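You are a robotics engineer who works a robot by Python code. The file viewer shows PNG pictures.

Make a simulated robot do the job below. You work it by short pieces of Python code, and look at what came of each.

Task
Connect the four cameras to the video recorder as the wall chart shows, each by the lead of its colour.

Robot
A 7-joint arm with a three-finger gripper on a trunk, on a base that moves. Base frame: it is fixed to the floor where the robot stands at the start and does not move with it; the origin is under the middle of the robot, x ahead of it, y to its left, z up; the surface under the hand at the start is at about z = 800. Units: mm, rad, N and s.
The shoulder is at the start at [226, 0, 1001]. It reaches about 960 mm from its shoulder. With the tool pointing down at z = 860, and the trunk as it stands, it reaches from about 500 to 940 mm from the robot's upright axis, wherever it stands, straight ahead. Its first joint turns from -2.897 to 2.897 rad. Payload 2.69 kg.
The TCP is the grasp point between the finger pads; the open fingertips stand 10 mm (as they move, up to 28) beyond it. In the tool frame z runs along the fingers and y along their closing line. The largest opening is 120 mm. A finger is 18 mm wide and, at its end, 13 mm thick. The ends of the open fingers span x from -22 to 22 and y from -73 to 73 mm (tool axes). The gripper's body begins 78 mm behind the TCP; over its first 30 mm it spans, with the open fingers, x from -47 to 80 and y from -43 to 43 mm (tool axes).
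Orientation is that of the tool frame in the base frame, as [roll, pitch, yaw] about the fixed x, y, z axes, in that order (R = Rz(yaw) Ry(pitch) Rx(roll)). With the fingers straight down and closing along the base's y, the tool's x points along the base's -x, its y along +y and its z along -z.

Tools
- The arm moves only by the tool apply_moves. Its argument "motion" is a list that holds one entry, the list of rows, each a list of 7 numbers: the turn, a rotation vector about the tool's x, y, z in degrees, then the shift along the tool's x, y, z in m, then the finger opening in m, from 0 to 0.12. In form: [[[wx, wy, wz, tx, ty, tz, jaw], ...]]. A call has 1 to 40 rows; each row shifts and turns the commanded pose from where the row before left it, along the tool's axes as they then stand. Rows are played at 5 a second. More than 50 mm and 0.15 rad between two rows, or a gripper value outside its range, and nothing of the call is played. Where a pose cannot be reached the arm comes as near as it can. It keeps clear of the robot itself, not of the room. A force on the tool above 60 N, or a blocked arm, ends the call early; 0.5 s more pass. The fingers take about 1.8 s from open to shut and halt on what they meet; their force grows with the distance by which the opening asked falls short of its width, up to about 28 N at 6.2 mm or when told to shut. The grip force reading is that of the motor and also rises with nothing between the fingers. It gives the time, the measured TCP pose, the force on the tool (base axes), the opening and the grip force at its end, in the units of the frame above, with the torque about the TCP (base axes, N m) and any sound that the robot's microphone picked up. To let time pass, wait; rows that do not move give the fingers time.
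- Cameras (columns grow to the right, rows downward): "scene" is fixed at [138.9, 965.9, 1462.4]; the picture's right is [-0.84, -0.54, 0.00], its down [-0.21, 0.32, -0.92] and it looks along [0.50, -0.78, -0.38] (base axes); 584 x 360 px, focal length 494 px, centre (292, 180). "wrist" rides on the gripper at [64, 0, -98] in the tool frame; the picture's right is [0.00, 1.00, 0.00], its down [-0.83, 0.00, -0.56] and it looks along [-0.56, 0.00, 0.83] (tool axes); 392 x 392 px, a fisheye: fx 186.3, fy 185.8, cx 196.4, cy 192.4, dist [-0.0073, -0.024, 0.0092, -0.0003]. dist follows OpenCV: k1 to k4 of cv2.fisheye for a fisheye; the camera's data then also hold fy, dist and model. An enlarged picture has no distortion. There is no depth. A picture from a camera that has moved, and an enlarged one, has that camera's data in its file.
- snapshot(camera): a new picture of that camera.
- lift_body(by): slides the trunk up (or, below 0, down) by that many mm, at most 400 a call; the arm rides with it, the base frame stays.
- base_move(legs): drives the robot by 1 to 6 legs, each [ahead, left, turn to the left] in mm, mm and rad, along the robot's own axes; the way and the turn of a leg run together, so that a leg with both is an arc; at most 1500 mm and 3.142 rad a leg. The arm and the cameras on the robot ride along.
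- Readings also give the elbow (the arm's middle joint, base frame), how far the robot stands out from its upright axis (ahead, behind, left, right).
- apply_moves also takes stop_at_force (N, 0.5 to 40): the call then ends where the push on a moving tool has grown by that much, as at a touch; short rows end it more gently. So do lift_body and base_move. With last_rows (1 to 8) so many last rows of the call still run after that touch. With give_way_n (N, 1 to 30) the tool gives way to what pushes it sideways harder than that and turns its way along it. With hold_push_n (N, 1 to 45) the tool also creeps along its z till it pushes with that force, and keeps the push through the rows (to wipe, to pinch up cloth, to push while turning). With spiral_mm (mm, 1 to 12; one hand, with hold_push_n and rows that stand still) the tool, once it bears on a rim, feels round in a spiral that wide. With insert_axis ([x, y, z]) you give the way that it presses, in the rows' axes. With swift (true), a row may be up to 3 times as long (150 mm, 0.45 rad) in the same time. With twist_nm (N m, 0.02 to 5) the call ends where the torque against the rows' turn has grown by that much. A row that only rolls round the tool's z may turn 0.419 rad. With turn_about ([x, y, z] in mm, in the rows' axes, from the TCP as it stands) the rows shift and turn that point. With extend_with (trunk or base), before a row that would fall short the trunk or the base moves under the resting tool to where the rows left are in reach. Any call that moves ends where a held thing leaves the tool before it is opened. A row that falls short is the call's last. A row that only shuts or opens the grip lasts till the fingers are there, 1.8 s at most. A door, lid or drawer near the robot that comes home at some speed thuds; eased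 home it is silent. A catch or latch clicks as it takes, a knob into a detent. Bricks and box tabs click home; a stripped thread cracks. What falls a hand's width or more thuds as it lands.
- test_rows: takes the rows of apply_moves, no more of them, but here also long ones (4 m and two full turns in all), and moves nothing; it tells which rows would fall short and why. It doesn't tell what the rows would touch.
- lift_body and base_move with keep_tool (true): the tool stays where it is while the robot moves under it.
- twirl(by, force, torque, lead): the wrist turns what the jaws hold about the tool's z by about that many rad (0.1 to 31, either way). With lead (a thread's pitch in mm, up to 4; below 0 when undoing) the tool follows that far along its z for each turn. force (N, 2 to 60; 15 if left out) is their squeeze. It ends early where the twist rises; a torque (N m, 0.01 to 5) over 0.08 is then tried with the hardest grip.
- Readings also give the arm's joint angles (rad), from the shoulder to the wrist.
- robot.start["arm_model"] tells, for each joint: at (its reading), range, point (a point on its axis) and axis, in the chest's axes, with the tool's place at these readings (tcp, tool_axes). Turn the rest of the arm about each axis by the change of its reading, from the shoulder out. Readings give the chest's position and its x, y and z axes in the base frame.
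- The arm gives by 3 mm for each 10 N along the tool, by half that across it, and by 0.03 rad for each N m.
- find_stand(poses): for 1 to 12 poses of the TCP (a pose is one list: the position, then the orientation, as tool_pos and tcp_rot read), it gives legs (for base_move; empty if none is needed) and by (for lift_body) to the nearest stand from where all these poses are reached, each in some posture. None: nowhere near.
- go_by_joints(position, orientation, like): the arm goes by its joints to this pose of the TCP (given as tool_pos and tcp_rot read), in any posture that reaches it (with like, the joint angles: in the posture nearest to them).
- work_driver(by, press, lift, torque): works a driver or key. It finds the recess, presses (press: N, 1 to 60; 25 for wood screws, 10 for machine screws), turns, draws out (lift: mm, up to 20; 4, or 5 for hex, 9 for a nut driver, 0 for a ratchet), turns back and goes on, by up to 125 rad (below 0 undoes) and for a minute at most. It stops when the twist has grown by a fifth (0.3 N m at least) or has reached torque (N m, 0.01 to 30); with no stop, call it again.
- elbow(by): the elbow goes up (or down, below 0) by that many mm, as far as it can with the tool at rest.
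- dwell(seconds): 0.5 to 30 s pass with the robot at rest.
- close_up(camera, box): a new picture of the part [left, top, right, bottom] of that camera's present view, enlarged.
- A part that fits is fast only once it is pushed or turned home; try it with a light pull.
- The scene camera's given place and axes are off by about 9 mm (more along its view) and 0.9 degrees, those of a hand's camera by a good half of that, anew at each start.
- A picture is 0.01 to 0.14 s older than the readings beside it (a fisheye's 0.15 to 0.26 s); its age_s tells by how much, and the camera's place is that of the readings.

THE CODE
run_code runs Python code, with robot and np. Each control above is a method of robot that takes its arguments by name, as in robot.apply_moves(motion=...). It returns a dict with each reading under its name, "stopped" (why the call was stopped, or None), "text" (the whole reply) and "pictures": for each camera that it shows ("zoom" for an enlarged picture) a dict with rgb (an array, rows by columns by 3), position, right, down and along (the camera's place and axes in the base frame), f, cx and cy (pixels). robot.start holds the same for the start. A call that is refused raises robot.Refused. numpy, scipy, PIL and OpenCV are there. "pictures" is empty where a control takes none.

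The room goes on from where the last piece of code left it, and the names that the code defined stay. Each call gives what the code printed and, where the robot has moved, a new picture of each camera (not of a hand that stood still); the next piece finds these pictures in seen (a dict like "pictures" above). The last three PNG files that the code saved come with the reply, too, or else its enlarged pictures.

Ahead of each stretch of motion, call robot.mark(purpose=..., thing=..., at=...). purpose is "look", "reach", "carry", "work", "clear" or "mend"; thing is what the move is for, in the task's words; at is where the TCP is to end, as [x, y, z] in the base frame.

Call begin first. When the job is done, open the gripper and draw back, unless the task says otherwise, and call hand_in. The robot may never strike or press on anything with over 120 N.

Request:
begin()

```text
The code runs in /workdir/runs/start0.
time_s: 0.0
tool_pos: [573.7, -5.4, 1113.9]
tcp_rot: [-3.141, 0.001, 3.141]
wrist_force: [0.1, 0.1, -0.2]
wrist_torque: [0.01, 0.01, 0.01]
gripper_width: 119.8
finger_force: 0.1
joint angles: [1.171, 2.103, -0.948, 1.84, -0.845, 1.929, -2.161]
elbow: [368.2, -265.7, 1201.3]
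trunk travel left (down, up): [-578.0, 35.0]
robot x, y, heading: [1.0, -0.4, 0.001]
stands out: [624.0, 306.0, 306.0, 337.0]
chest position: [127.6, -0.9, 1001.5]
chest axes: [[1.0, 0.0, 0.0], [0.0, 1.0, 0.0], [0.0, 0.0, 1.0]]
at 0 s; pictures: scene, wrist
```

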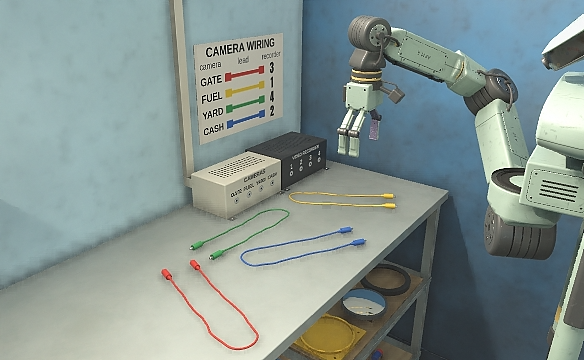

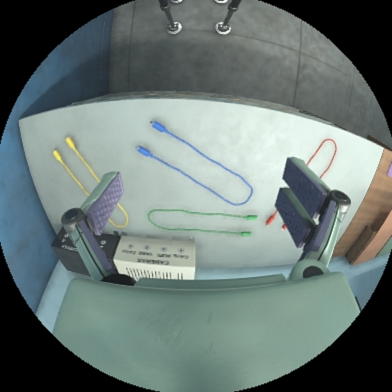

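```python
from PIL import Image
import cv2
print({k:v for k,v in robot.start.items() if k not in('pictures',)})
for k,p in robot.start['pictures'].items():
    print(k,{a:b for a,b in p.items() if a!='rgb'})
z1=robot.close_up(camera='scene',box=[185,25,295,150])
z2=robot.close_up(camera='scene',box=[185,140,295,225])
z3=robot.close_up(camera='scene',box=[245,125,340,195])
print({a:b for a,b in z1['pictures']['zoom'].items() if a!='rgb'}, z1['pictures']['zoom']['rgb'].shape)
```

```text
{'stopped': None, 'text': 'time_s: 0.0\ntool_pos: [573.7, -5.4, 1113.9]\ntcp_rot: [-3.141, 0.001, 3.141]\nwrist_force: [0.1, 0.1, -0.2]\nwrist_torque: [0.01, 0.01, 0.01]\ngripper_width: 119.8\nfinger_force: 0.1\njoint angles: [1.171, 2.103, -0.948, 1.84, -0.845, 1.929, -2.161]\nelbow: [368.2, -265.7, 1201.3]\ntrunk travel left (down, up): [-578.0, 35.0]\nrobot x, y, heading: [1.0, -0.4, 0.001]\nstands out: [624.0, 306.0, 306.0, 337.0]\nchest position: [127.6, -0.9, 1001.5]\nchest axes: [[1.0, 0.0, 0.0], [0.0, 1.0, 0.0], [0.0, 0.0, 1.0]]', 'time_s': 0.0, 'tool_pos': [573.7, -5.4, 1113.9], 'tcp_rot': [-3.141, 0.001, 3.141], 'wrist_force': [0.1, 0.1, -0.2], 'wrist_torque': [0.01, 0.01, 0.01], 'gripper_width': 119.8, 'finger_force': 0.1, 'joint angles': [1.171, 2.103, -0.948, 1.84, -0.845, 1.929, -2.161], 'elbow': [368.2, -265.7, 1201.3], 'trunk travel left (down, up)': [-578.0, 35.0], 'robot x, y, heading': [1.0, -0.4, 0.001], 'stands out': [624.0, 306.0, 306.0, 337.0], 'chest position': [127.6, -0.9, 1001.5], 'chest axes': [[1.0, 0.0, 0.0], [0.0, 1.0, 0.0], [0.0, 0.0, 1.0]], 'arm_model': {'at': [1.17112, 2.1026, -0.94824, 1.8401, -0.84404, 1.92772, -2.16089], 'range': [[-2.86234, 2.86234], [-1.15192, 2.16421], [-2.56563, 2.56563], [0.03491, 2.56563], [-2.86234, 2.86234], [-2.00713, 2.00713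], [-3.00197, 3.00197]], 'point': [[100.0, 0.0, 100.0], [100.0, 0.0, 0.0], [136.2, -85.7, 54.8], [243.1, -265.1, 200.3], [320.5, -196.8, 262.5], [448.1, -6.3, 348.1], [448.1, -6.3, 278.1]], 'axis': [[0.0, 0.0, -1.0], [-0.9212, -0.3891, 0.0], [0.3354, -0.7939, 0.5071], [-0.6974, 0.1527, 0.7002], [0.5213, 0.7785, 0.3495], [-0.8309, 0.5564, 0.0], [0.0001, 0.0, -1.0]], 'slides': [False, False, False, False, False, False, False], 'tcp': [448.1, -6.2, 112.7], 'tool_axes': [[-1.0, -0.0001, -0.0001], [-0.0001, 1.0, 0.0], [0.0001, 0.0, -1.0]]}}
scene {'position': array([ 138.9,  965.9, 1462.4]), 'right': array([-0.8409, -0.5411,  0.    ]), 'down': array([-0.2083,  0.3236, -0.923 ]), 'along': array([ 0.4995, -0.7762, -0.3848]), 'f': 494.5, 'cx': 292.0, 'cy': 180.0, 'age_s': 0.03}
wrist {'position': array([ 508.7,   -5.8, 1212.3]), 'right': array([-4.7e-03,  1.0e+00, -5.0e-04]), 'down': array([0.831 , 0.0041, 0.5563]), 'along': array([ 0.5563,  0.0022, -0.831 ]), 'f': 186.3, 'cx': 196.4, 'cy': 192.4, 'fy': 185.8, 'dist': array([-0.0073, -0.024 ,  0.0092, -0.0003]), 'model': 'fisheye', 'age_s': 0.233}
{'position': array([ 138.9,  965.9, 1462.4]), 'right': array([-0.8409, -0.5411,  0.    ]), 'down': array([-0.2083,  0.3236, -0.923 ]), 'along': array([ 0.4995, -0.7762, -0.3848]), 'f': 1424.3, 'cx': 441.8, 'cy': 446.4, 'age_s': 0.03} (360, 584, 3)
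at 0 s; pictures: 002_zoom.png, 003_zoom.png, 004_zoom.png
```

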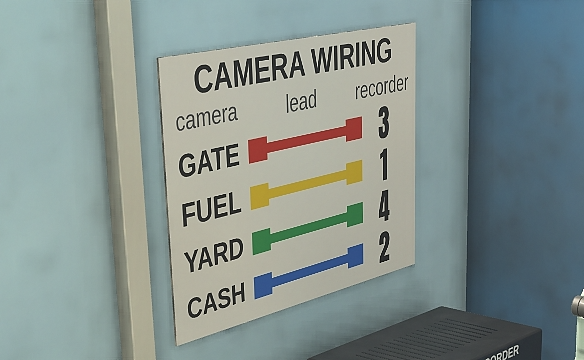

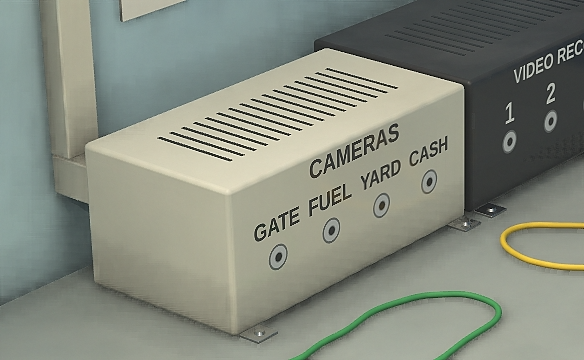

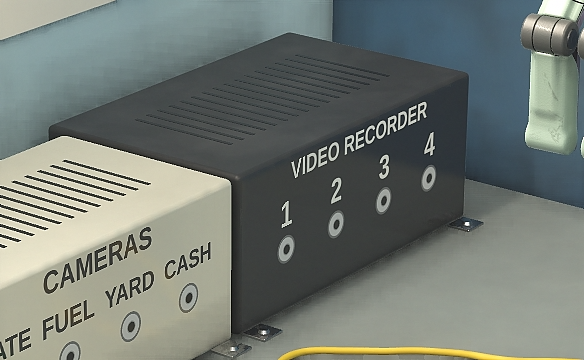

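```python
Z={}
def zoom(cam,box,name=None):
    r=robot.close_up(camera=cam,box=box)
    p=r['pictures']['zoom']
    if name: Z[name]=p
    return p
Z['cam']=z2['pictures']['zoom'];Z['rec']=z3['pictures']['zoom']
a=zoom('scene',[150,232,240,288],'rg')
b=zoom('scene',[320,210,390,255],'b')
c=zoom('scene',[350,180,410,218],'y')
```

```text
at 0 s; pictures: 005_zoom.png, 006_zoom.png, 007_zoom.png
```

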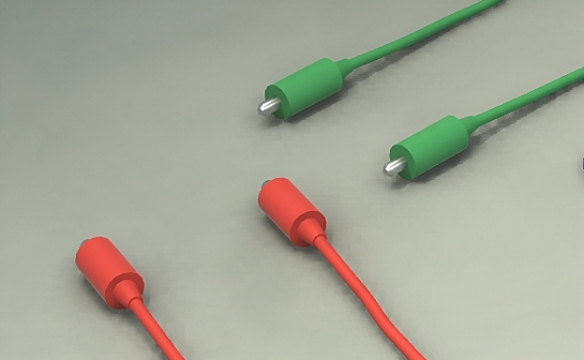

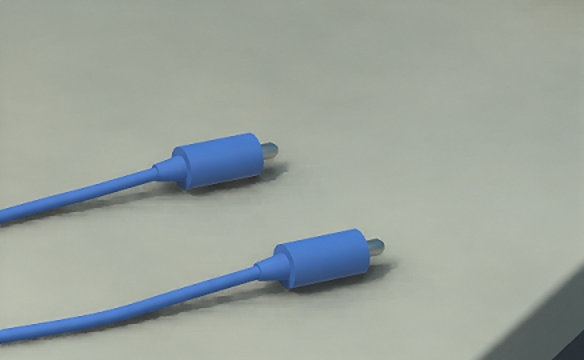

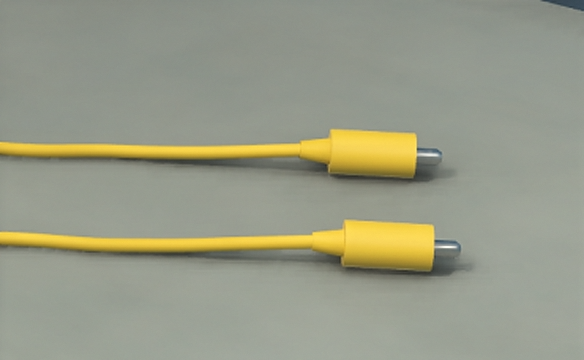

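```python
a=zoom('wrist',[120,105,190,175],'wb')
b=zoom('wrist',[225,185,305,255],'wrg')
c=zoom('wrist',[110,210,210,290],'wcam')
print({k:v for k,v in c.items() if k!='rgb'},c['rgb'].shape)
```

```text
{'position': array([ 508.7,   -5.8, 1212.3]), 'right': array([-4.7e-03,  1.0e+00, -5.0e-04]), 'down': array([0.831 , 0.0041, 0.5563]), 'along': array([ 0.5563,  0.0022, -0.831 ]), 'f': 606.8, 'cx': 342.6, 'cy': -27.2, 'age_s': 0.233} (392, 392, 3)
at 0 s; pictures: 008_zoom.png, 009_zoom.png, 010_zoom.png
```

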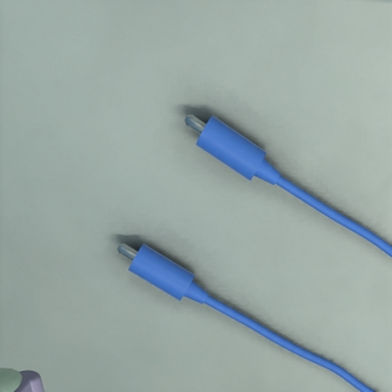

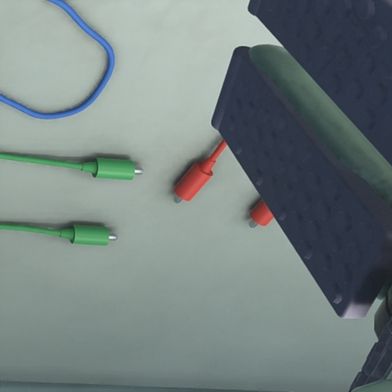

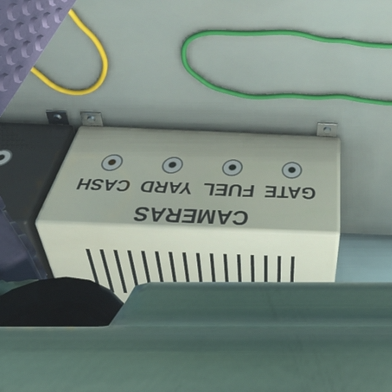

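```python
from scipy.spatial.transform import Rotation as Rot
np.set_printoptions(precision=2,suppress=True,linewidth=160)
def ray(p,u,v):
    if p.get('model')=='fisheye':
        xd=(u-p['cx'])/p['f']; yd=(v-p['cy'])/p['fy']
        td=np.hypot(xd,yd); t=td; k=p['dist']
        for i in range(20):
            t=td/(1+k[0]*t**2+k[1]*t**4+k[2]*t**6+k[3]*t**8)
        s=np.sin(t)/max(td,1e-9)
        d=xd*s*np.array(p['right'])+yd*s*np.array(p['down'])+np.cos(t)*np.array(p['along'])
    else:
        d=(u-p['cx'])/p['f']*np.array(p['right'])+(v-p['cy'])/p['f']*np.array(p['down'])+np.array(p['along'])
    return np.array(p['position'],float),d/np.linalg.norm(d)
def proj(p,X):
    d=np.array(X,float)-p['position']
    x,y,z=d@p['right'],d@p['down'],d@p['along']
    if p.get('model')=='fisheye':
        r=np.hypot(x,y);t=np.arctan2(r,z);k=p['dist']
        td=t*(1+k[0]*t**2+k[1]*t**4+k[2]*t**6+k[3]*t**8)
        return np.array([p['cx']+p['f']*td*x/r,p['cy']+p['fy']*td*y/r])
    return np.array([p['cx']+p['f']*x/z,p['cy']+p['f']*y/z])
def onz(p,u,v,z):
    o,d=ray(p,u,v);return o+d*(z-o[2])/d[2]
def tri(*rs):
    A=np.zeros((3,3));b=np.zeros(3)
    for o,d in rs:
        M=np.eye(3)-np.outer(d,d);A+=M;b+=M@o
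    X=np.linalg.solve(A,b)
    return X,[round(float(np.linalg.norm(np.cross(X-o,d))),1) for o,d in rs]
for n,s,w in [('GATE',(278,257),(291.5,170)),('FUEL',(331,230.5),(232,167.5)),('YARD',(381,205.5),(172,165)),('CASH',(429,182),(112,162.5)),('screwL',(259,333),(327,129)),('screwR',(465,224),(91,118)),('screwRec',(492,210),(58,117))]:
    print(n,*tri(ray(Z['cam'],*s),ray(Z['wcam'],*w)))
for n,s,w in [('g1 tip',(260,110),(117,237)),('g2 tip',(386,171),(143,171)),('r body',(292,212),(194,181))]:
    print(n,*tri(ray(Z['rg'],*s),ray(Z['wrg'],*w)))
for n,s,w in [('b1 tip',(278,150),(118,247)),('b2 tip',(385,245),(186,118))]:
    print(n,*tri(ray(Z['b'],*s),ray(Z['wb'],*w)))
a=zoom('wrist',[40,125,100,185],'wy')
b=zoom('wrist',[45,215,125,285],'wrec')
c=zoom('scene',[325,60,415,165],'hand')
```

```text
GATE [983.21 -51.6  845.22] [4.8, 4.8]
FUEL [ 979.65 -107.13  845.26] [4.7, 4.7]
YARD [ 976.29 -162.76  845.15] [4.5, 4.5]
CASH [ 971.93 -217.6   845.6 ] [4.2, 4.2]
screwL [975.43 -18.93 802.44] [5.1, 5.1]
screwR [ 960.55 -249.24  801.94] [4.5, 4.5]
screwRec [ 956.   -279.39  804.15] [3.8, 3.8]
g1 tip [950.31 181.44 808.01] [5.4, 5.4]
g2 tip [878.47 187.94 807.98] [4.8, 4.8]
r body [888.9  228.98 807.65] [4.9, 4.9]
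b1 tip [ 651.3  -147.56  809.35] [1.9, 1.9]
b2 tip [ 592.37 -106.64  809.78] [1.4, 1.4]
at 0 s; pictures: 011_zoom.png, 012_zoom.png, 013_zoom.png
```

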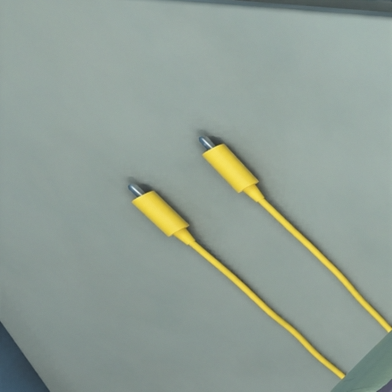

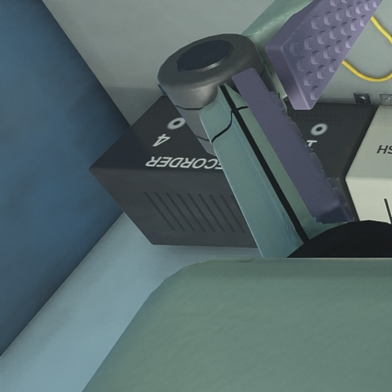

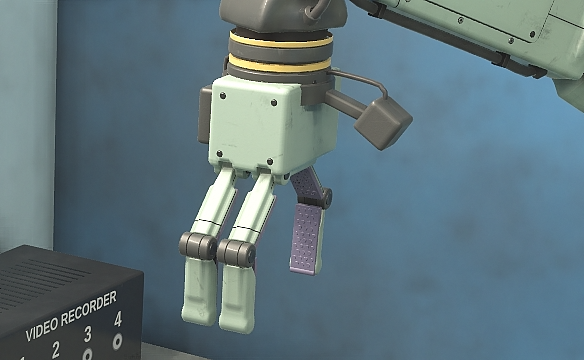

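```python
S0=robot.start['pictures']['scene'];W0=robot.start['pictures']['wrist']
for n,s,w in [('y far tip',(442,156),(129,185)),('y near tip',(461,247),(199,136))]:
    print(n,*tri(ray(Z['y'],*s),ray(Z['wy'],*w)))
for n,s,w in [('1',(287,248),(319,129)),('4',(429,178),(176,124)),('rec top right',(468,73),(89,169))]:
    print(n,*tri(ray(Z['rec'],*s),ray(Z['wrec'],*w)))
print('cam top left',*tri(ray(Z['cam'],228,190),ray(Z['wcam'],339,231)))
print('cam top right',*tri(ray(Z['cam'],463,86),ray(Z['wcam'],37,222)))
for uv in [(449,190),(330,290),(220,360),(340,162),(186,203),(0,290)]:
    print('table',uv,onz(S0,*uv,800))
for uv in [(20,119),(100,102),(200,99),(300,116),(383,148)]:
    print('table w',uv,onz(W0,*uv,800))
def topview(p,z=803,x0=450,x1=1150,y0=-700,y1=500,s=1.0):
    xs=np.arange(x1,x0,-s);ys=np.arange(y1,y0,-s)
    X,Y=np.meshgrid(xs,ys,indexing='ij')
    D=np.stack([X,Y,np.full_like(X,z)],-1)-p['position']
    x,y,zz=D@p['right'],D@p['down'],D@p['along']
    if p.get('model')=='fisheye':
        r=np.hypot(x,y);t=np.arctan2(r,zz);k=p['dist']
        td=t*(1+k[0]*t**2+k[1]*t**4+k[2]*t**6+k[3]*t**8)
        u=p['cx']+p['f']*td*x/r;v=p['cy']+p['fy']*td*y/r
    else:
        u=p['cx']+p['f']*x/zz;v=p['cy']+p['f']*y/zz
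    im=cv2.remap(np.ascontiguousarray(p['rgb']),(u-.5).astype('f'),(v-.5).astype('f'),cv2.INTER_CUBIC)
    for gx in range(int(np.ceil(x0/100))*100,x1,100):
        r=int((x1-gx)/s);cv2.line(im,(0,r),(im.shape[1],r),(90,90,90),1);cv2.putText(im,str(gx),(2,r-2),0,.4,(255,255,255),1)
    for gy in range(int(np.ceil(y0/100))*100,y1,100):
        c=int((y1-gy)/s);cv2.line(im,(c,0),(c,im.shape[0]),(90,90,90),1);cv2.putText(im,str(gy),(c+2,12),0,.4,(255,255,255),1)
    return im
Image.fromarray(topview(S0)).save('top_s.png');Image.fromarray(topview(W0)).save('top_w.png')
Image.fromarray(S0['rgb']).resize((1168,720),Image.LANCZOS).save('s0.png')
```

```text
y far tip [ 632.27 -411.14  811.91] [1.6, 1.6]
y near tip [ 600.37 -347.78  812.12] [1.7, 1.7]
1 [ 963.6  -317.49  847.08] [4.3, 4.3]
4 [ 955.26 -486.03  845.73] [3.2, 3.2]
rec top right [ 952.31 -532.64  909.56] [3.6, 3.6]
cam top left [985.41  -6.79 909.09] [6.8, 6.8]
cam top right [ 969.69 -260.4   909.04] [4.4, 4.4]
table (449, 190) [ 513.73 -579.75  800.  ]
table (330, 290) [575.04 128.75 800.  ]
table (220, 360) [640.78 433.22 800.  ]
table (340, 162) [ 941.35 -619.36  800.  ]
table (186, 203) [1176.59  -33.22  800.  ]
table (0, 290) [1204.94  534.08  800.  ]
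table w (20, 119) [ 509.53 -559.61  800.  ]
table w (100, 102) [ 531.19 -230.94  800.  ]
table w (200, 99) [544.01   1.86 800.  ]
table w (300, 116) [560.5  244.81 800.  ]
table w (383, 148) [588.99 664.33 800.  ]
at 0 s; pictures: top_s.png, top_w.png, s0.png
```

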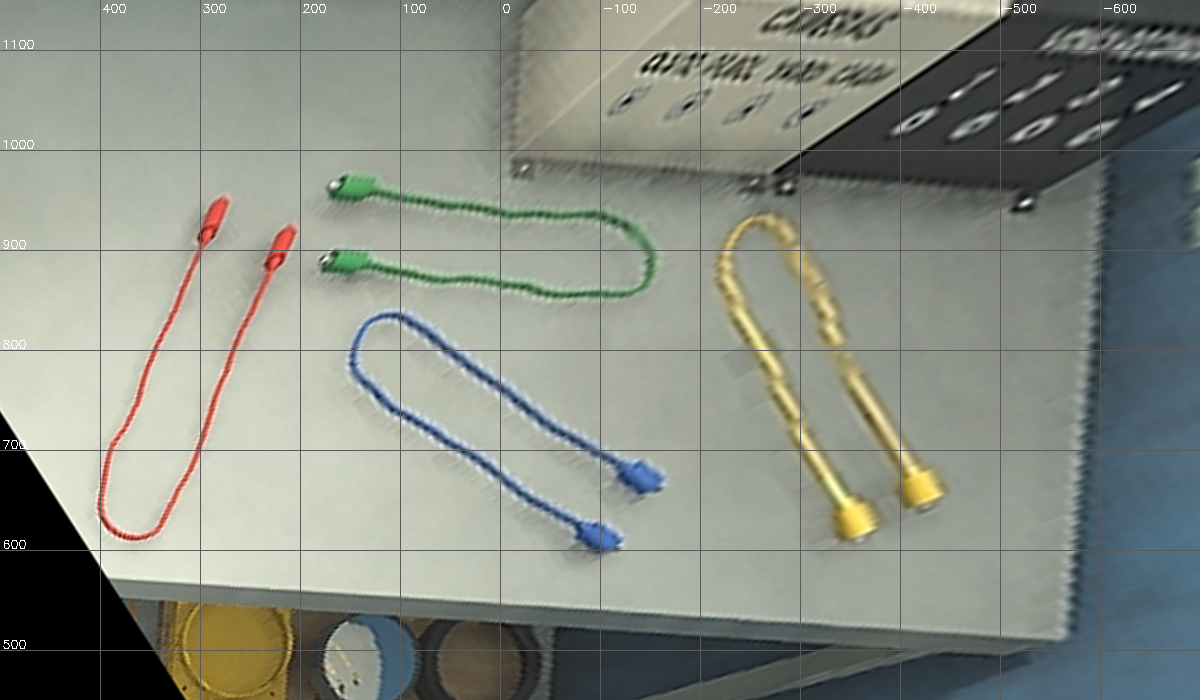

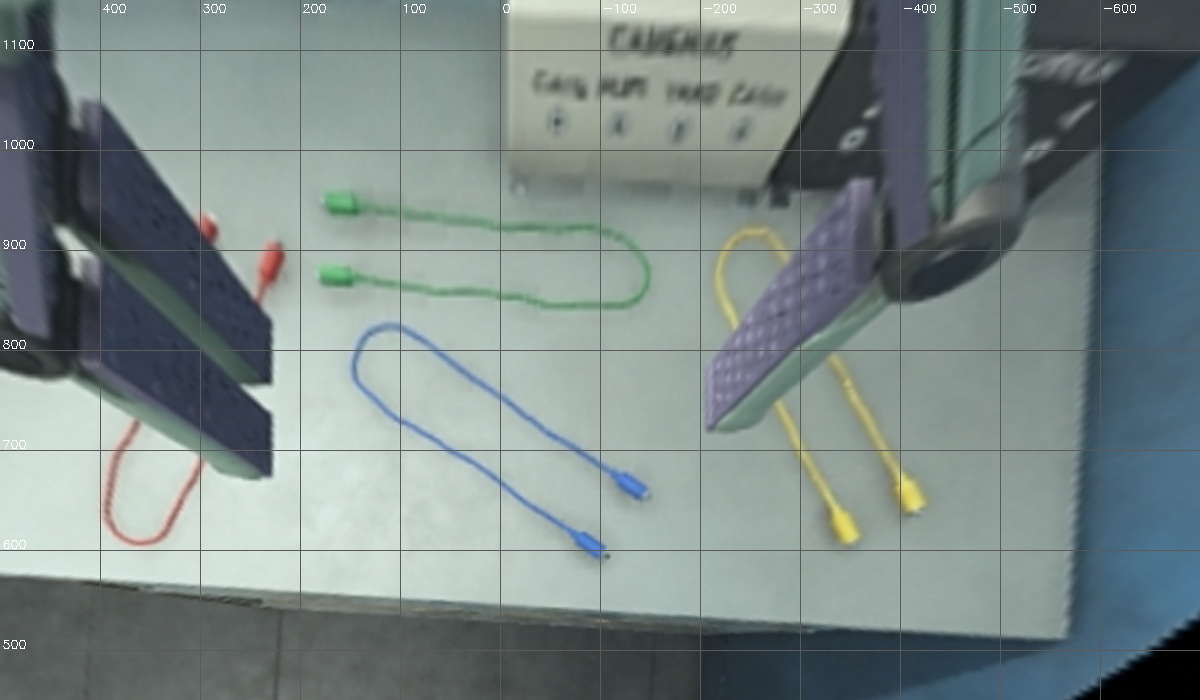

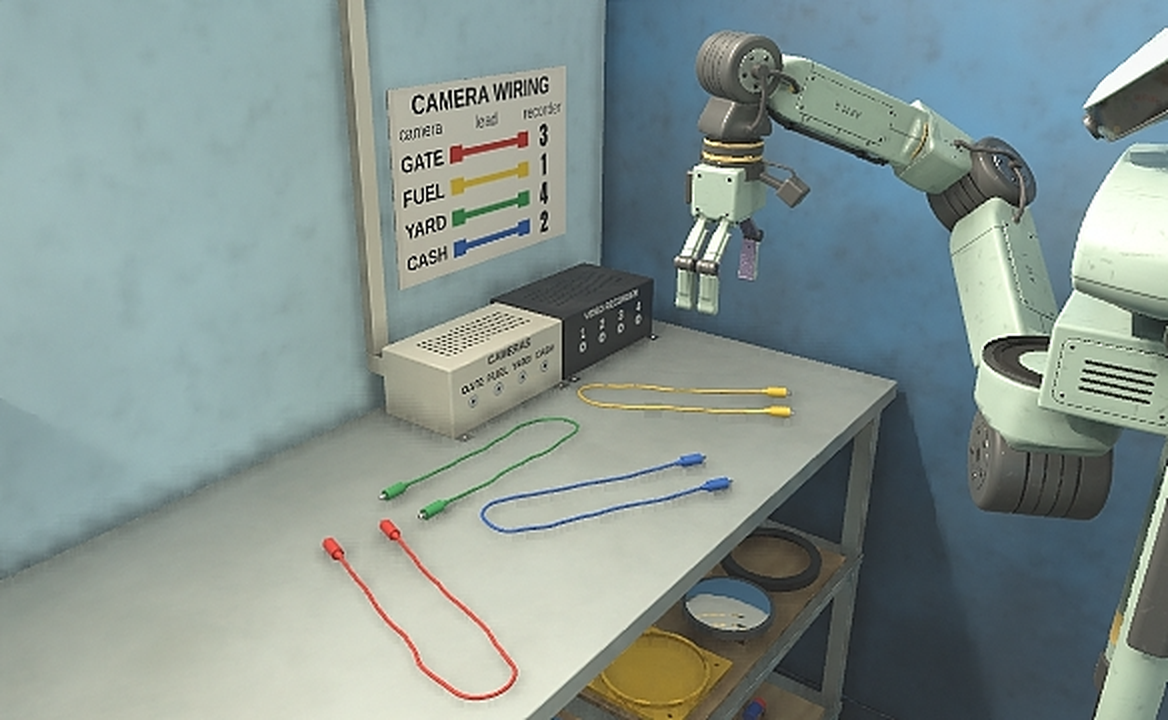

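```python
a=zoom('wrist',[130,0,270,110],'wbase')
for uv in [(175,27),(223,27),(196,0)]:
    print(uv,onz(W0,*uv,0),onz(W0,*uv,100))
for uv in [(107,25),(110,60),(111,90)]:
    print('wall foot',uv,onz(W0,*uv,0))
Image.fromarray(W0['rgb']).resize((1176,1176),Image.LANCZOS).save('w0.png')
Image.fromarray(a['rgb']).resize((784,784),Image.LANCZOS).save('wb.png')
b=zoom('scene',[400,180,584,360]);Image.fromarray(b['rgb']).save('sb.png')
def eul(yaw): # plug direction yaw (deg), tool down
    return [np.pi,0,np.radians(yaw)+np.pi]
poses=[[957,-50,863]+eul(-3.5),[930,-484,863]+eul(-3.5)]
print(robot.find_stand(poses=poses))
poses+=[[920,290,830]+eul(-20),[610,-90,830]+eul(-124),[630,-340,830]+eul(-150),[950,150,830]+eul(86)]
print(robot.find_stand(poses=poses))
```

```text
(175, 27) [ 107.86 -138.28    0.  ] [ 140.93 -127.35  100.  ]
(223, 27) [103.66 153.82   0.  ] [137.07 140.65 100.  ]
(196, 0) [-112.27  -11.69    0.  ] [-61.05 -11.21 100.  ]
wall foot (107, 25) [  -3.43 -595.89    0.  ]
wall foot (110, 60) [ 284.02 -569.34    0.  ]
wall foot (111, 90) [ 503.4  -572.94    0.  ]
{'stopped': None, 'text': 'legs: [[225.0, -75.0, 0.0], [0.0, 0.0, -0.262]]\nby: 0.0', 'legs': [[225.0, -75.0, 0.0], [0.0, 0.0, -0.262]], 'by': 0.0, 'pictures': {}}
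{'stopped': None, 'text': 'legs: None\nby: None', 'legs': None, 'by': None, 'pictures': {}}
at 0 s; pictures: scene, wrist, w0.png, wb.png, sb.png
```

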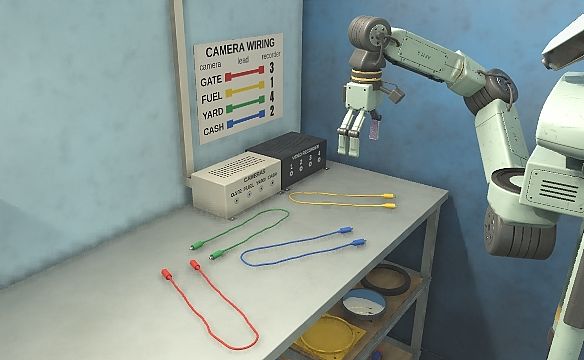

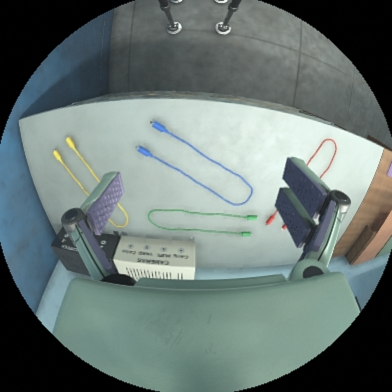

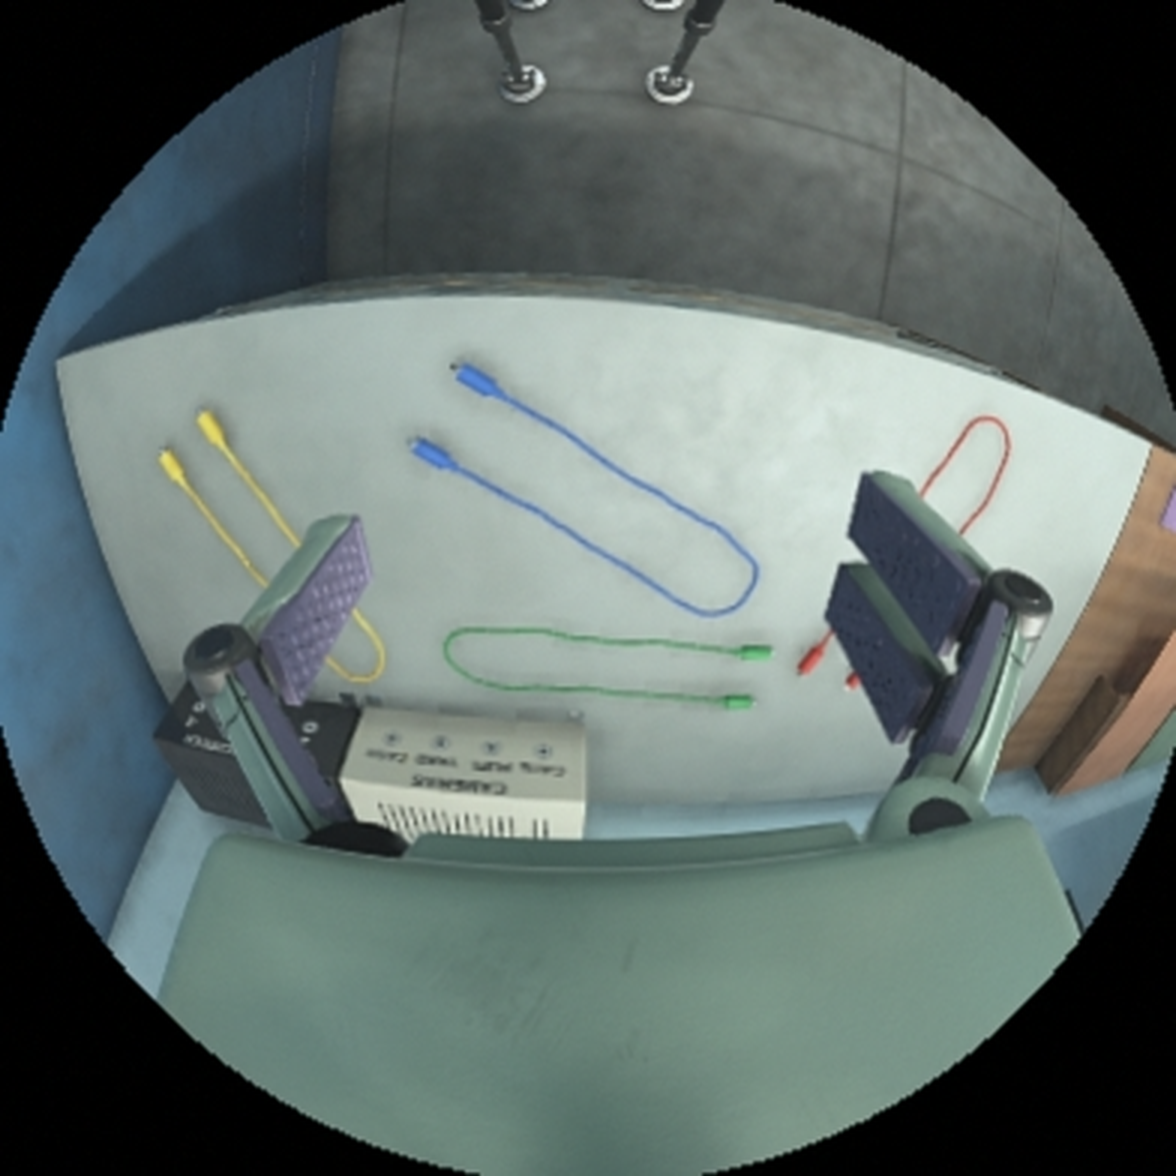

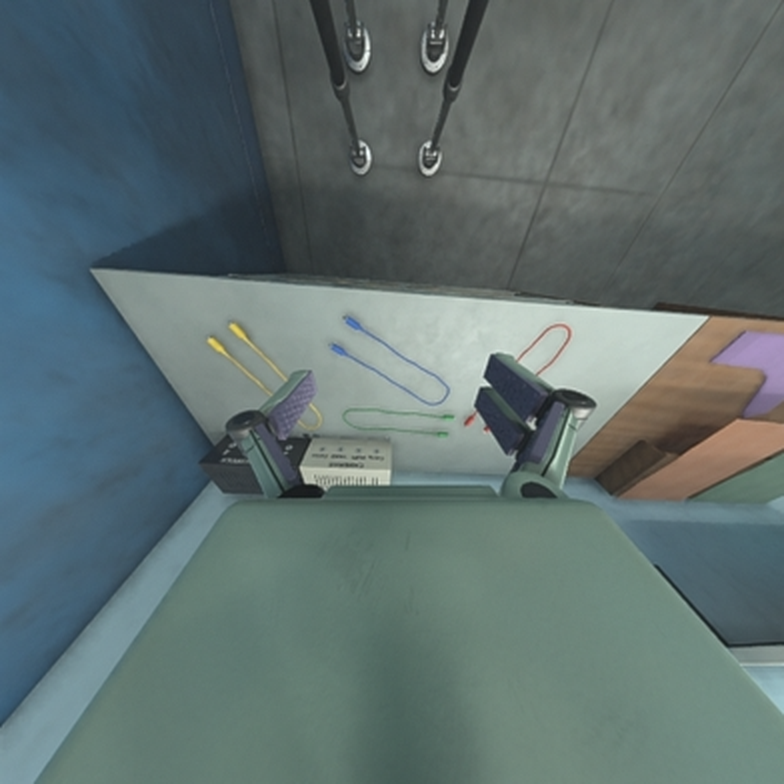

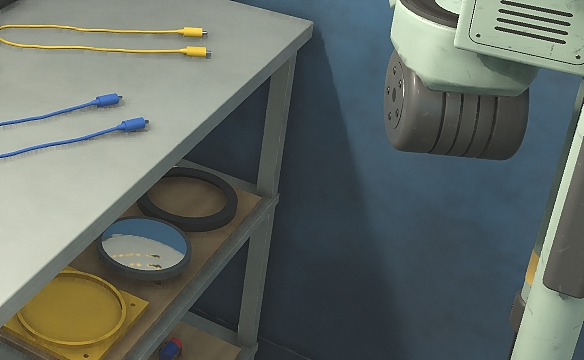

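```python
AM=robot.start['arm_model']
Q0=np.array(AM['at']);RNG=np.array(AM['range']);PT=np.array(AM['point']);AX=np.array(AM['axis']);AX/=np.linalg.norm(AX,axis=1)[:,None]
def fk(q):
    R=np.eye(3);t=np.zeros(3);pts=[];axs=[]
    for i in range(7):
        pts.append(R@PT[i]+t);axs.append(R@AX[i])
        Ri=Rot.from_rotvec(AX[i]*(q[i]-Q0[i])).as_matrix()
        t=t+R@(PT[i]-Ri@PT[i]);R=R@Ri
    return R@np.array(AM['tcp'])+t,R@np.array(AM['tool_axes']).T,np.array(pts),np.array(axs)
p,R,pts,axs=fk(np.zeros(7));print(p,R,pts,axs,sep='\n')
RZ0=R
def Rtool(yaw,roll=0,pitch=0):
    # plug direction (-x of tool) has heading yaw; roll about plug axis, pitch about closing line
    return (Rot.from_euler('z',yaw,degrees=True)*Rot.from_euler('x',roll,degrees=True)*Rot.from_euler('y',pitch,degrees=True)).as_matrix()@np.diag([-1.,1,-1])
```

```text
[ 100.01    0.19 -955.45]
[[-1. -0.  0.]
 [-0.  1.  0.]
 [-0.  0. -1.]]
[[ 100.      0.    100.  ]
 [ 100.      0.      0.  ]
 [ 100.06    0.   -107.97]
 [ 135.3     0.07 -360.04]
 [ 100.09    0.07 -475.3 ]
 [ 100.02    0.09 -720.05]
 [ 100.02    0.08 -790.05]]
[[ 0.  0. -1.]
 [-0. -1.  0.]
 [ 0.  0. -1.]
 [ 0. -1.  0.]
 [-0. -0. -1.]
 [ 0. -1.  0.]
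 [ 0.  0. -1.]]
at 0 s; pictures: none, as the robot has not moved
```

```python
def Rz(a):c,s=np.cos(a),np.sin(a);return np.array([[c,-s,0],[s,c,0],[0,0,1]])
def Ry(a):c,s=np.cos(a),np.sin(a);return np.array([[c,0,s],[0,1,0],[-s,0,c]])
wrap=lambda a:(a+np.pi)%(2*np.pi)-np.pi
def ik(P,R,base,sw,flip=False,cz=1001.5):
    Rb=Rz(base[2]);S=np.array([base[0],base[1],cz])+Rb@[226,0,0]
    W=Rb.T@(np.array(P)-235.4*R[:,2]-S);d=np.linalg.norm(W);L=np.hypot(35.2,360)
    if d>2*L:return None
    q4=2*np.arccos(d/2/L)+2*np.arctan2(35.2,360)
    e=np.array([35.2,0,-360]);w=e+Ry(-q4)@[-35.2,0,-360]
    a=w/np.linalg.norm(w);b=e-a*(e@a);b/=np.linalg.norm(b)
    A=W/d;up=np.array([0,0,1.])-A*A[2];up/=np.linalg.norm(up);rt=np.cross(A,up)
    B=np.cos(sw)*up+np.sin(sw)*rt   # sw>0: elbow to the right
    R3=np.c_[A,B,np.cross(A,B)]@np.c_[a,b,np.cross(a,b)].T
    out=[]
    x=-Rot.from_matrix(R3).as_euler('ZYZ')
    s1=np.array([wrap(x[0]+np.pi),-x[1],wrap(x[2]+np.pi)])
    Rw=(R3@Ry(-q4)).T@Rb.T@R@np.diag([-1.,1,-1])
    y=-Rot.from_matrix(Rw).as_euler('ZYZ')
    s2=y if flip else np.array([wrap(y[0]+np.pi),-y[1],wrap(y[2]+np.pi)])
    q=np.r_[s1,q4,s2]
    m=np.minimum(q-RNG[:,0],RNG[:,1]-q)
    return q,m,S+Rb@R3@e
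for sw in range(50,90,5):print(sw,ik([573.7,-5.4,1113.9],Rtool(0),[0,0,0],np.radians(sw))[0])
T={'y1':([625,-338,830],-150),'y2':([657,-400,830],-150),'b1':([612,-80,830],-124),'b2':([670,-122,830],-124),'g1':([948,150,830],86),'g2':([875,155,830],86),'r1':([880,231,830],-20),'r2':([912,297,830],-20),
'GATE':([957,-50,863],-3.5),'FUEL':([953,-105,863],-3.5),'YARD':([950,-161,863],-3.5),'CASH':([946,-216,863],-3.5),'1':([938,-316,863],-3.5),'2':([935,-372,863],-3.5),'3':([932,-428,863],-3.5),'4':([929,-484,863],-3.5)}
def spans(v):
    if not v:return '-'
    o=[];s=v[0];p=v[0]
    for x in v[1:]:
        if x-p>3:o.append((s,p));s=x
        p=x
    o.append((s,p));return o
def feas(base,cz=1001.5,roll=0,keys=None):
    print('base',base,cz)
    for k,(P,y) in T.items():
        if keys and k not in keys: continue
        res=[]
        for fl in (0,1):
            v=[]
            for sw in range(-180,180,3):
                r=ik(P,Rtool(y,roll),base,np.radians(sw),fl,cz)
                if r is not None and r[1].min()>0.02:v.append(sw)
            res.append(spans(v))
        print('  ',k,*res)
feas([190,-60,0]);feas([190,-170,0])
```

```text
50 [ 1.48  2.48 -1.08  1.84 -0.57  1.64 -2.5 ]
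55 [ 1.43  2.42 -1.07  1.84 -0.62  1.68 -2.44]
60 [ 1.38  2.36 -1.05  1.84 -0.67  1.72 -2.39]
65 [ 1.33  2.3  -1.03  1.84 -0.71  1.76 -2.33]
70 [ 1.28  2.24 -1.01  1.84 -0.75  1.81 -2.28]
75 [ 1.23  2.18 -0.99  1.84 -0.79  1.86 -2.23]
80 [ 1.19  2.12 -0.96  1.84 -0.83  1.91 -2.18]
85 [ 1.14  2.07 -0.93  1.84 -0.87  1.96 -2.13]
base [190, -60, 0] 1001.5
   y1 [(-111, -60), (60, 111)] [(-111, -60), (60, 111)]
   y2 [(-111, -57), (57, 111)] [(-111, -57), (57, 111)]
   b1 - -
   b2 - -
   g1 [(-117, -48), (48, 117)] [(-117, -48), (48, 117)]
   g2 [(-114, -54), (54, 114)] [(-114, -54), (54, 114)]
   r1 [(-69, -51), (51, 114)] [(-114, -51), (51, 114)]
   r2 [(-120, -42), (42, 120)] [(-120, -42), (42, 120)]
   GATE [(-111, -54), (54, 111)] [(-111, -54), (54, 111)]
   FUEL [(-111, -54), (54, 111)] [(-111, -54), (54, 111)]
   YARD [(-111, -54), (54, 111)] [(-111, -54), (54, 111)]
   CASH [(-111, -54), (54, 111)] [(-111, -54), (54, 111)]
   1 [(-114, -51), (51, 114)] [(-114, -51), (51, 114)]
   2 [(-117, -48), (78, 114)] [(-117, -48), (48, 117)]
   3 [(-120, -42), (42, 42)] [(-120, -42), (42, 120)]
   4 [(-126, -30), (30, 81), (108, 126)] [(-126, -30), (30, 126)]
base [190, -170, 0] 1001.5
   y1 - -
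   y2 [(-111, -60), (60, 111)] [(-111, -60), (60, 72)]
   b1 - -
   b2 - -
   g1 [(-123, -39), (39, 123)] [(-123, -39), (39, 123)]
   g2 [(-117, -51), (51, 69)] [(-117, -51), (51, 117)]
   r1 [(-120, -42), (42, 120)] [(-120, -42), (42, 120)]
   r2 [(-138, -33), (33, 138)] [(-138, -33), (33, 138)]
   GATE [(-114, -54), (54, 114)] [(-114, -54), (54, 114)]
   FUEL [(-111, -54), (54, 111)] [(-111, -54), (54, 111)]
   YARD [(-111, -57), (57, 111)] [(-111, -57), (57, 111)]
   CASH [(-111, -57), (57, 111)] [(-111, -57), (57, 111)]
   1 [(-111, -54), (54, 111)] [(-111, -54), (54, 111)]
   2 [(-114, -54), (54, 114)] [(-114, -54), (54, 114)]
   3 [(-114, -51), (51, 114)] [(-114, -51), (51, 114)]
   4 [(-117, -48), (78, 114)] [(-117, -48), (48, 117)]
at 0 s; pictures: none, as the robot has not moved
```

```python
from scipy.interpolate import PchipInterpolator
from scipy.optimize import least_squares
ST={'r':robot.start}
def curP():return np.array(ST['r']['tool_pos'],float)
def curR():return Rot.from_euler('xyz',ST['r']['tcp_rot']).as_matrix()
def ypr(R,near=0):
    a=Rot.from_matrix(R@np.diag([-1.,1,-1])).as_euler('ZXY',degrees=True)
    a[0]=near+((a[0]-near+180)%360-180);return a
def mkrows(wps,jaw,P0=None,R0=None,vmax=40,wmax=7.5,near=None,acc=0.3):
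    """wps: [x,y,z,yaw,roll,pitch]; smooth path from the present pose. jaw: mm or function of path fraction"""
    P0=curP() if P0 is None else np.array(P0,float);R0=curR() if R0 is None else R0
    W=[np.r_[P0,ypr(R0,wps[0][3] if near is None else near)]]+[np.r_[w,[0]*(6-len(w))].astype(float) for w in wps]
    W=np.array(W)
    met=lambda D:np.maximum(np.linalg.norm(D[:,:3],axis=1)/vmax,np.linalg.norm(D[:,3:],axis=1)/wmax)
    s=np.r_[0,np.cumsum(met(np.diff(W,axis=0))+1e-6)]
    f=PchipInterpolator(s,W,axis=0);u=np.linspace(0,s[-1],600);D=f(u)
    L=np.r_[0,np.cumsum(met(np.diff(D,axis=0))+1e-9)]
    n=1
    while True:
        v=np.minimum(1,np.minimum(np.arange(1,n+1),np.arange(n,0,-1))*acc)
        if v.sum()>=L[-1]:break
        n+=1
    pts=f(np.interp(np.cumsum(v)/v.sum()*L[-1],L,u))
    rows=[];P,R=P0,R0
    for i,w in enumerate(pts):
        Rn=Rtool(*w[3:])
        j=jaw((i+1)/n) if callable(jaw) else jaw
        rows.append([float(x) for x in np.r_[Rot.from_matrix(R.T@Rn).as_rotvec(degrees=True),R.T@(w[:3]-P)/1000,j/1000]])
        P,R=w[:3],Rn
    return rows
def show(r):
    ST['r']=r
    print('t',r['time_s'],'P',r['tool_pos'],'ypr',ypr(curR()),'F',r['wrist_force'],'T',r['wrist_torque'],'w',r['gripper_width'],r['finger_force'],'\n  q',r['joint angles'],'el',r['elbow'],'stop',r['stopped'])
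    extra=[l for l in r['text'].split('\n') if l.split(':')[0] not in robot.start]
    if extra:print('  ',extra)
    return r
def go(rows,**k):return show(robot.apply_moves(motion=[rows],**k))
# plug size from the yellow side view
p=Z['y'];X=np.array([650,-400,810]);d=(X-p['position'])@p['along']/p['f'];print('mm/px',d,'dia',45*d,'len',86*d,'pin',26*d,16*d,'relief',30*d,'cable',12*d)
for n,uv in [('b2 tip',(118,247)),('b2 front',(137,258)),('b2 back',(188,287)),('b1 tip',(186,118)),('b1 front',(205,130)),('b1 back',(259,166))]:print(n,onz(Z['wb'],*uv,810))
rows=mkrows([[640,-80,1010,-75],[672,-122,905,-124]],50)
print(len(rows),robot.test_rows(motion=[rows])['text'])
```

```text
mm/px 0.33436129727653036 dia 15.046258377443866 len 28.75507156578161 pin 8.69339372918979 5.349780756424486 relief 10.030838918295911 cable 4.012335567318364
b2 tip [ 649.19 -147.75  810.  ]
b2 front [ 654.56 -139.64  810.  ]
b2 back [ 669.09 -117.26  810.  ]
b1 tip [ 590.99 -107.01  810.  ]
b1 front [595.96 -99.33 810.  ]
b1 back [611.33 -76.95 810.  ]
19 every row is in reach
at 0 s; pictures: scene, wrist
```

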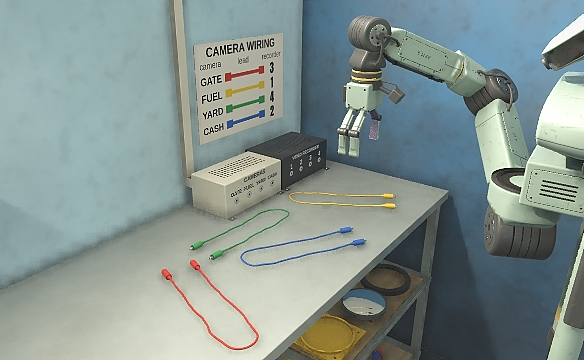

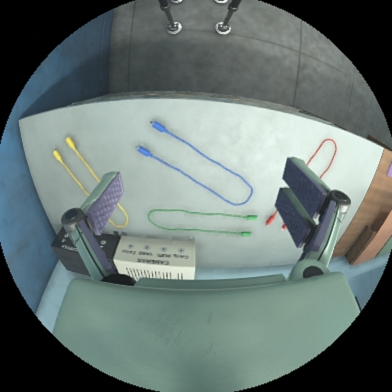

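```python
a=zoom('scene',[325,115,385,160],'fing0')
b=zoom('scene',[228,180,268,208],'sock0')
c=zoom('wrist',[268,150,338,250],'wfing0')
```

```text
at 0 s; pictures: 021_zoom.png, 022_zoom.png, 023_zoom.png
```

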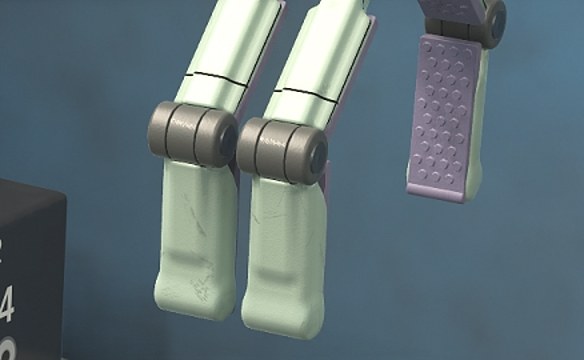

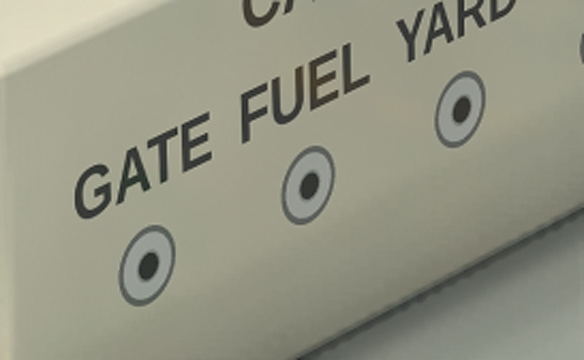

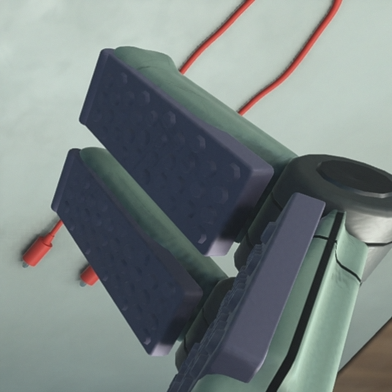

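```python
robot.mark(purpose='reach',thing='blue lead, plug for CASH',at=[667,-120,830])
rows=mkrows([[636,-80,1005,-75],[667,-120,890,-123]],40)
r=go(rows)
V={}
def keep(name,p):
    q=dict(p);q['P']=curP();q['R']=curR();V[name]=q;return q
for k in ('wb','wrg','wcam','wy','wrec','wfing0'):
    V[k]=dict(Z[k],P=np.array(robot.start['tool_pos']),R=Rot.from_euler('xyz',robot.start['tcp_rot']).as_matrix())
w=keep('h1',r['pictures']['wrist'])
for v in (V['wb'],w):
    print(v['R'].T@(v['position']-v['P']),np.round(v['R'].T@np.c_[v['right'],v['down'],v['along']],4).tolist())
```

```text
t 4.3 P [667.0, -120.3, 889.8] ypr [-122.93   -0.09    0.23] F [0.1, -0.3, 0.7] T [0.0, 0.01, 0.03] w 40.6 0.0 
  q [1.262, 1.866, -1.452, 1.906, -1.25, 1.581, -0.333] el [365.1, -314.3, 1109.9] stop None
   ["joints allow a turn about the tool's z of: [1.745, -2.618]"]
Traceback (most recent call last):
  File "code11", line 10, in <module>
    w=keep('h1',r['pictures']['wrist'])
                ~~~~~~~~~~~~~^^^^^^^^^
KeyError: 'wrist'
at 4 s; pictures: scene, wrist
```

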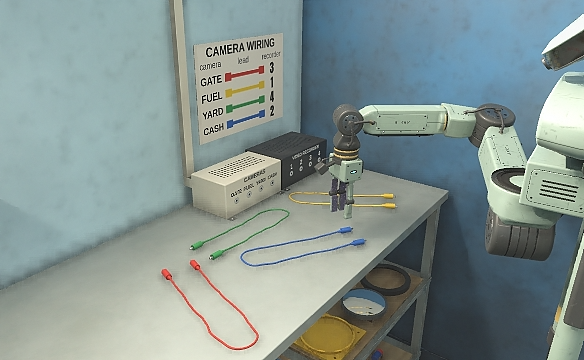

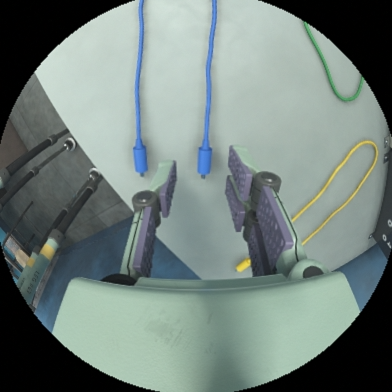

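```python
w=keep('h1',seen['wrist'])
for v in (V['wb'],w):
    print(v['R'].T@(v['position']-v['P']),np.round(v['R'].T@np.c_[v['right'],v['down'],v['along']],4).tolist())
def wz(name,box,save=True,s=2):
    r=robot.close_up(camera='wrist',box=[float(x) for x in box]);p=keep(name,r['pictures']['zoom'])
    if save:Image.fromarray(p['rgb']).resize((392*s,392*s),Image.BICUBIC).save(name+'.png')
    return p
def sz(name,box,save=True,s=2):
    p=zoom('scene',[float(x) for x in box],name)
    if save:Image.fromarray(p['rgb']).resize((584*s,360*s),Image.BICUBIC).save(name+'.png')
    return p
wz('h1a',[128,118,218,208]);wz('h1b',[155,135,255,235]);sz('h1s',[305,190,395,250])
```

```text
[ 64.9   -0.5  -98.46] [[0.0053, -0.8316, -0.5555], [1.0, 0.0043, 0.003], [-0.0001, -0.5555, 0.8316]]
[ 66.09  -0.65 -99.94] [[0.0047, -0.8294, -0.5588], [0.9999, 0.0041, 0.0022], [0.0005, -0.5587, 0.8293]]
at 4 s; pictures: h1a.png, h1b.png, h1s.png
```

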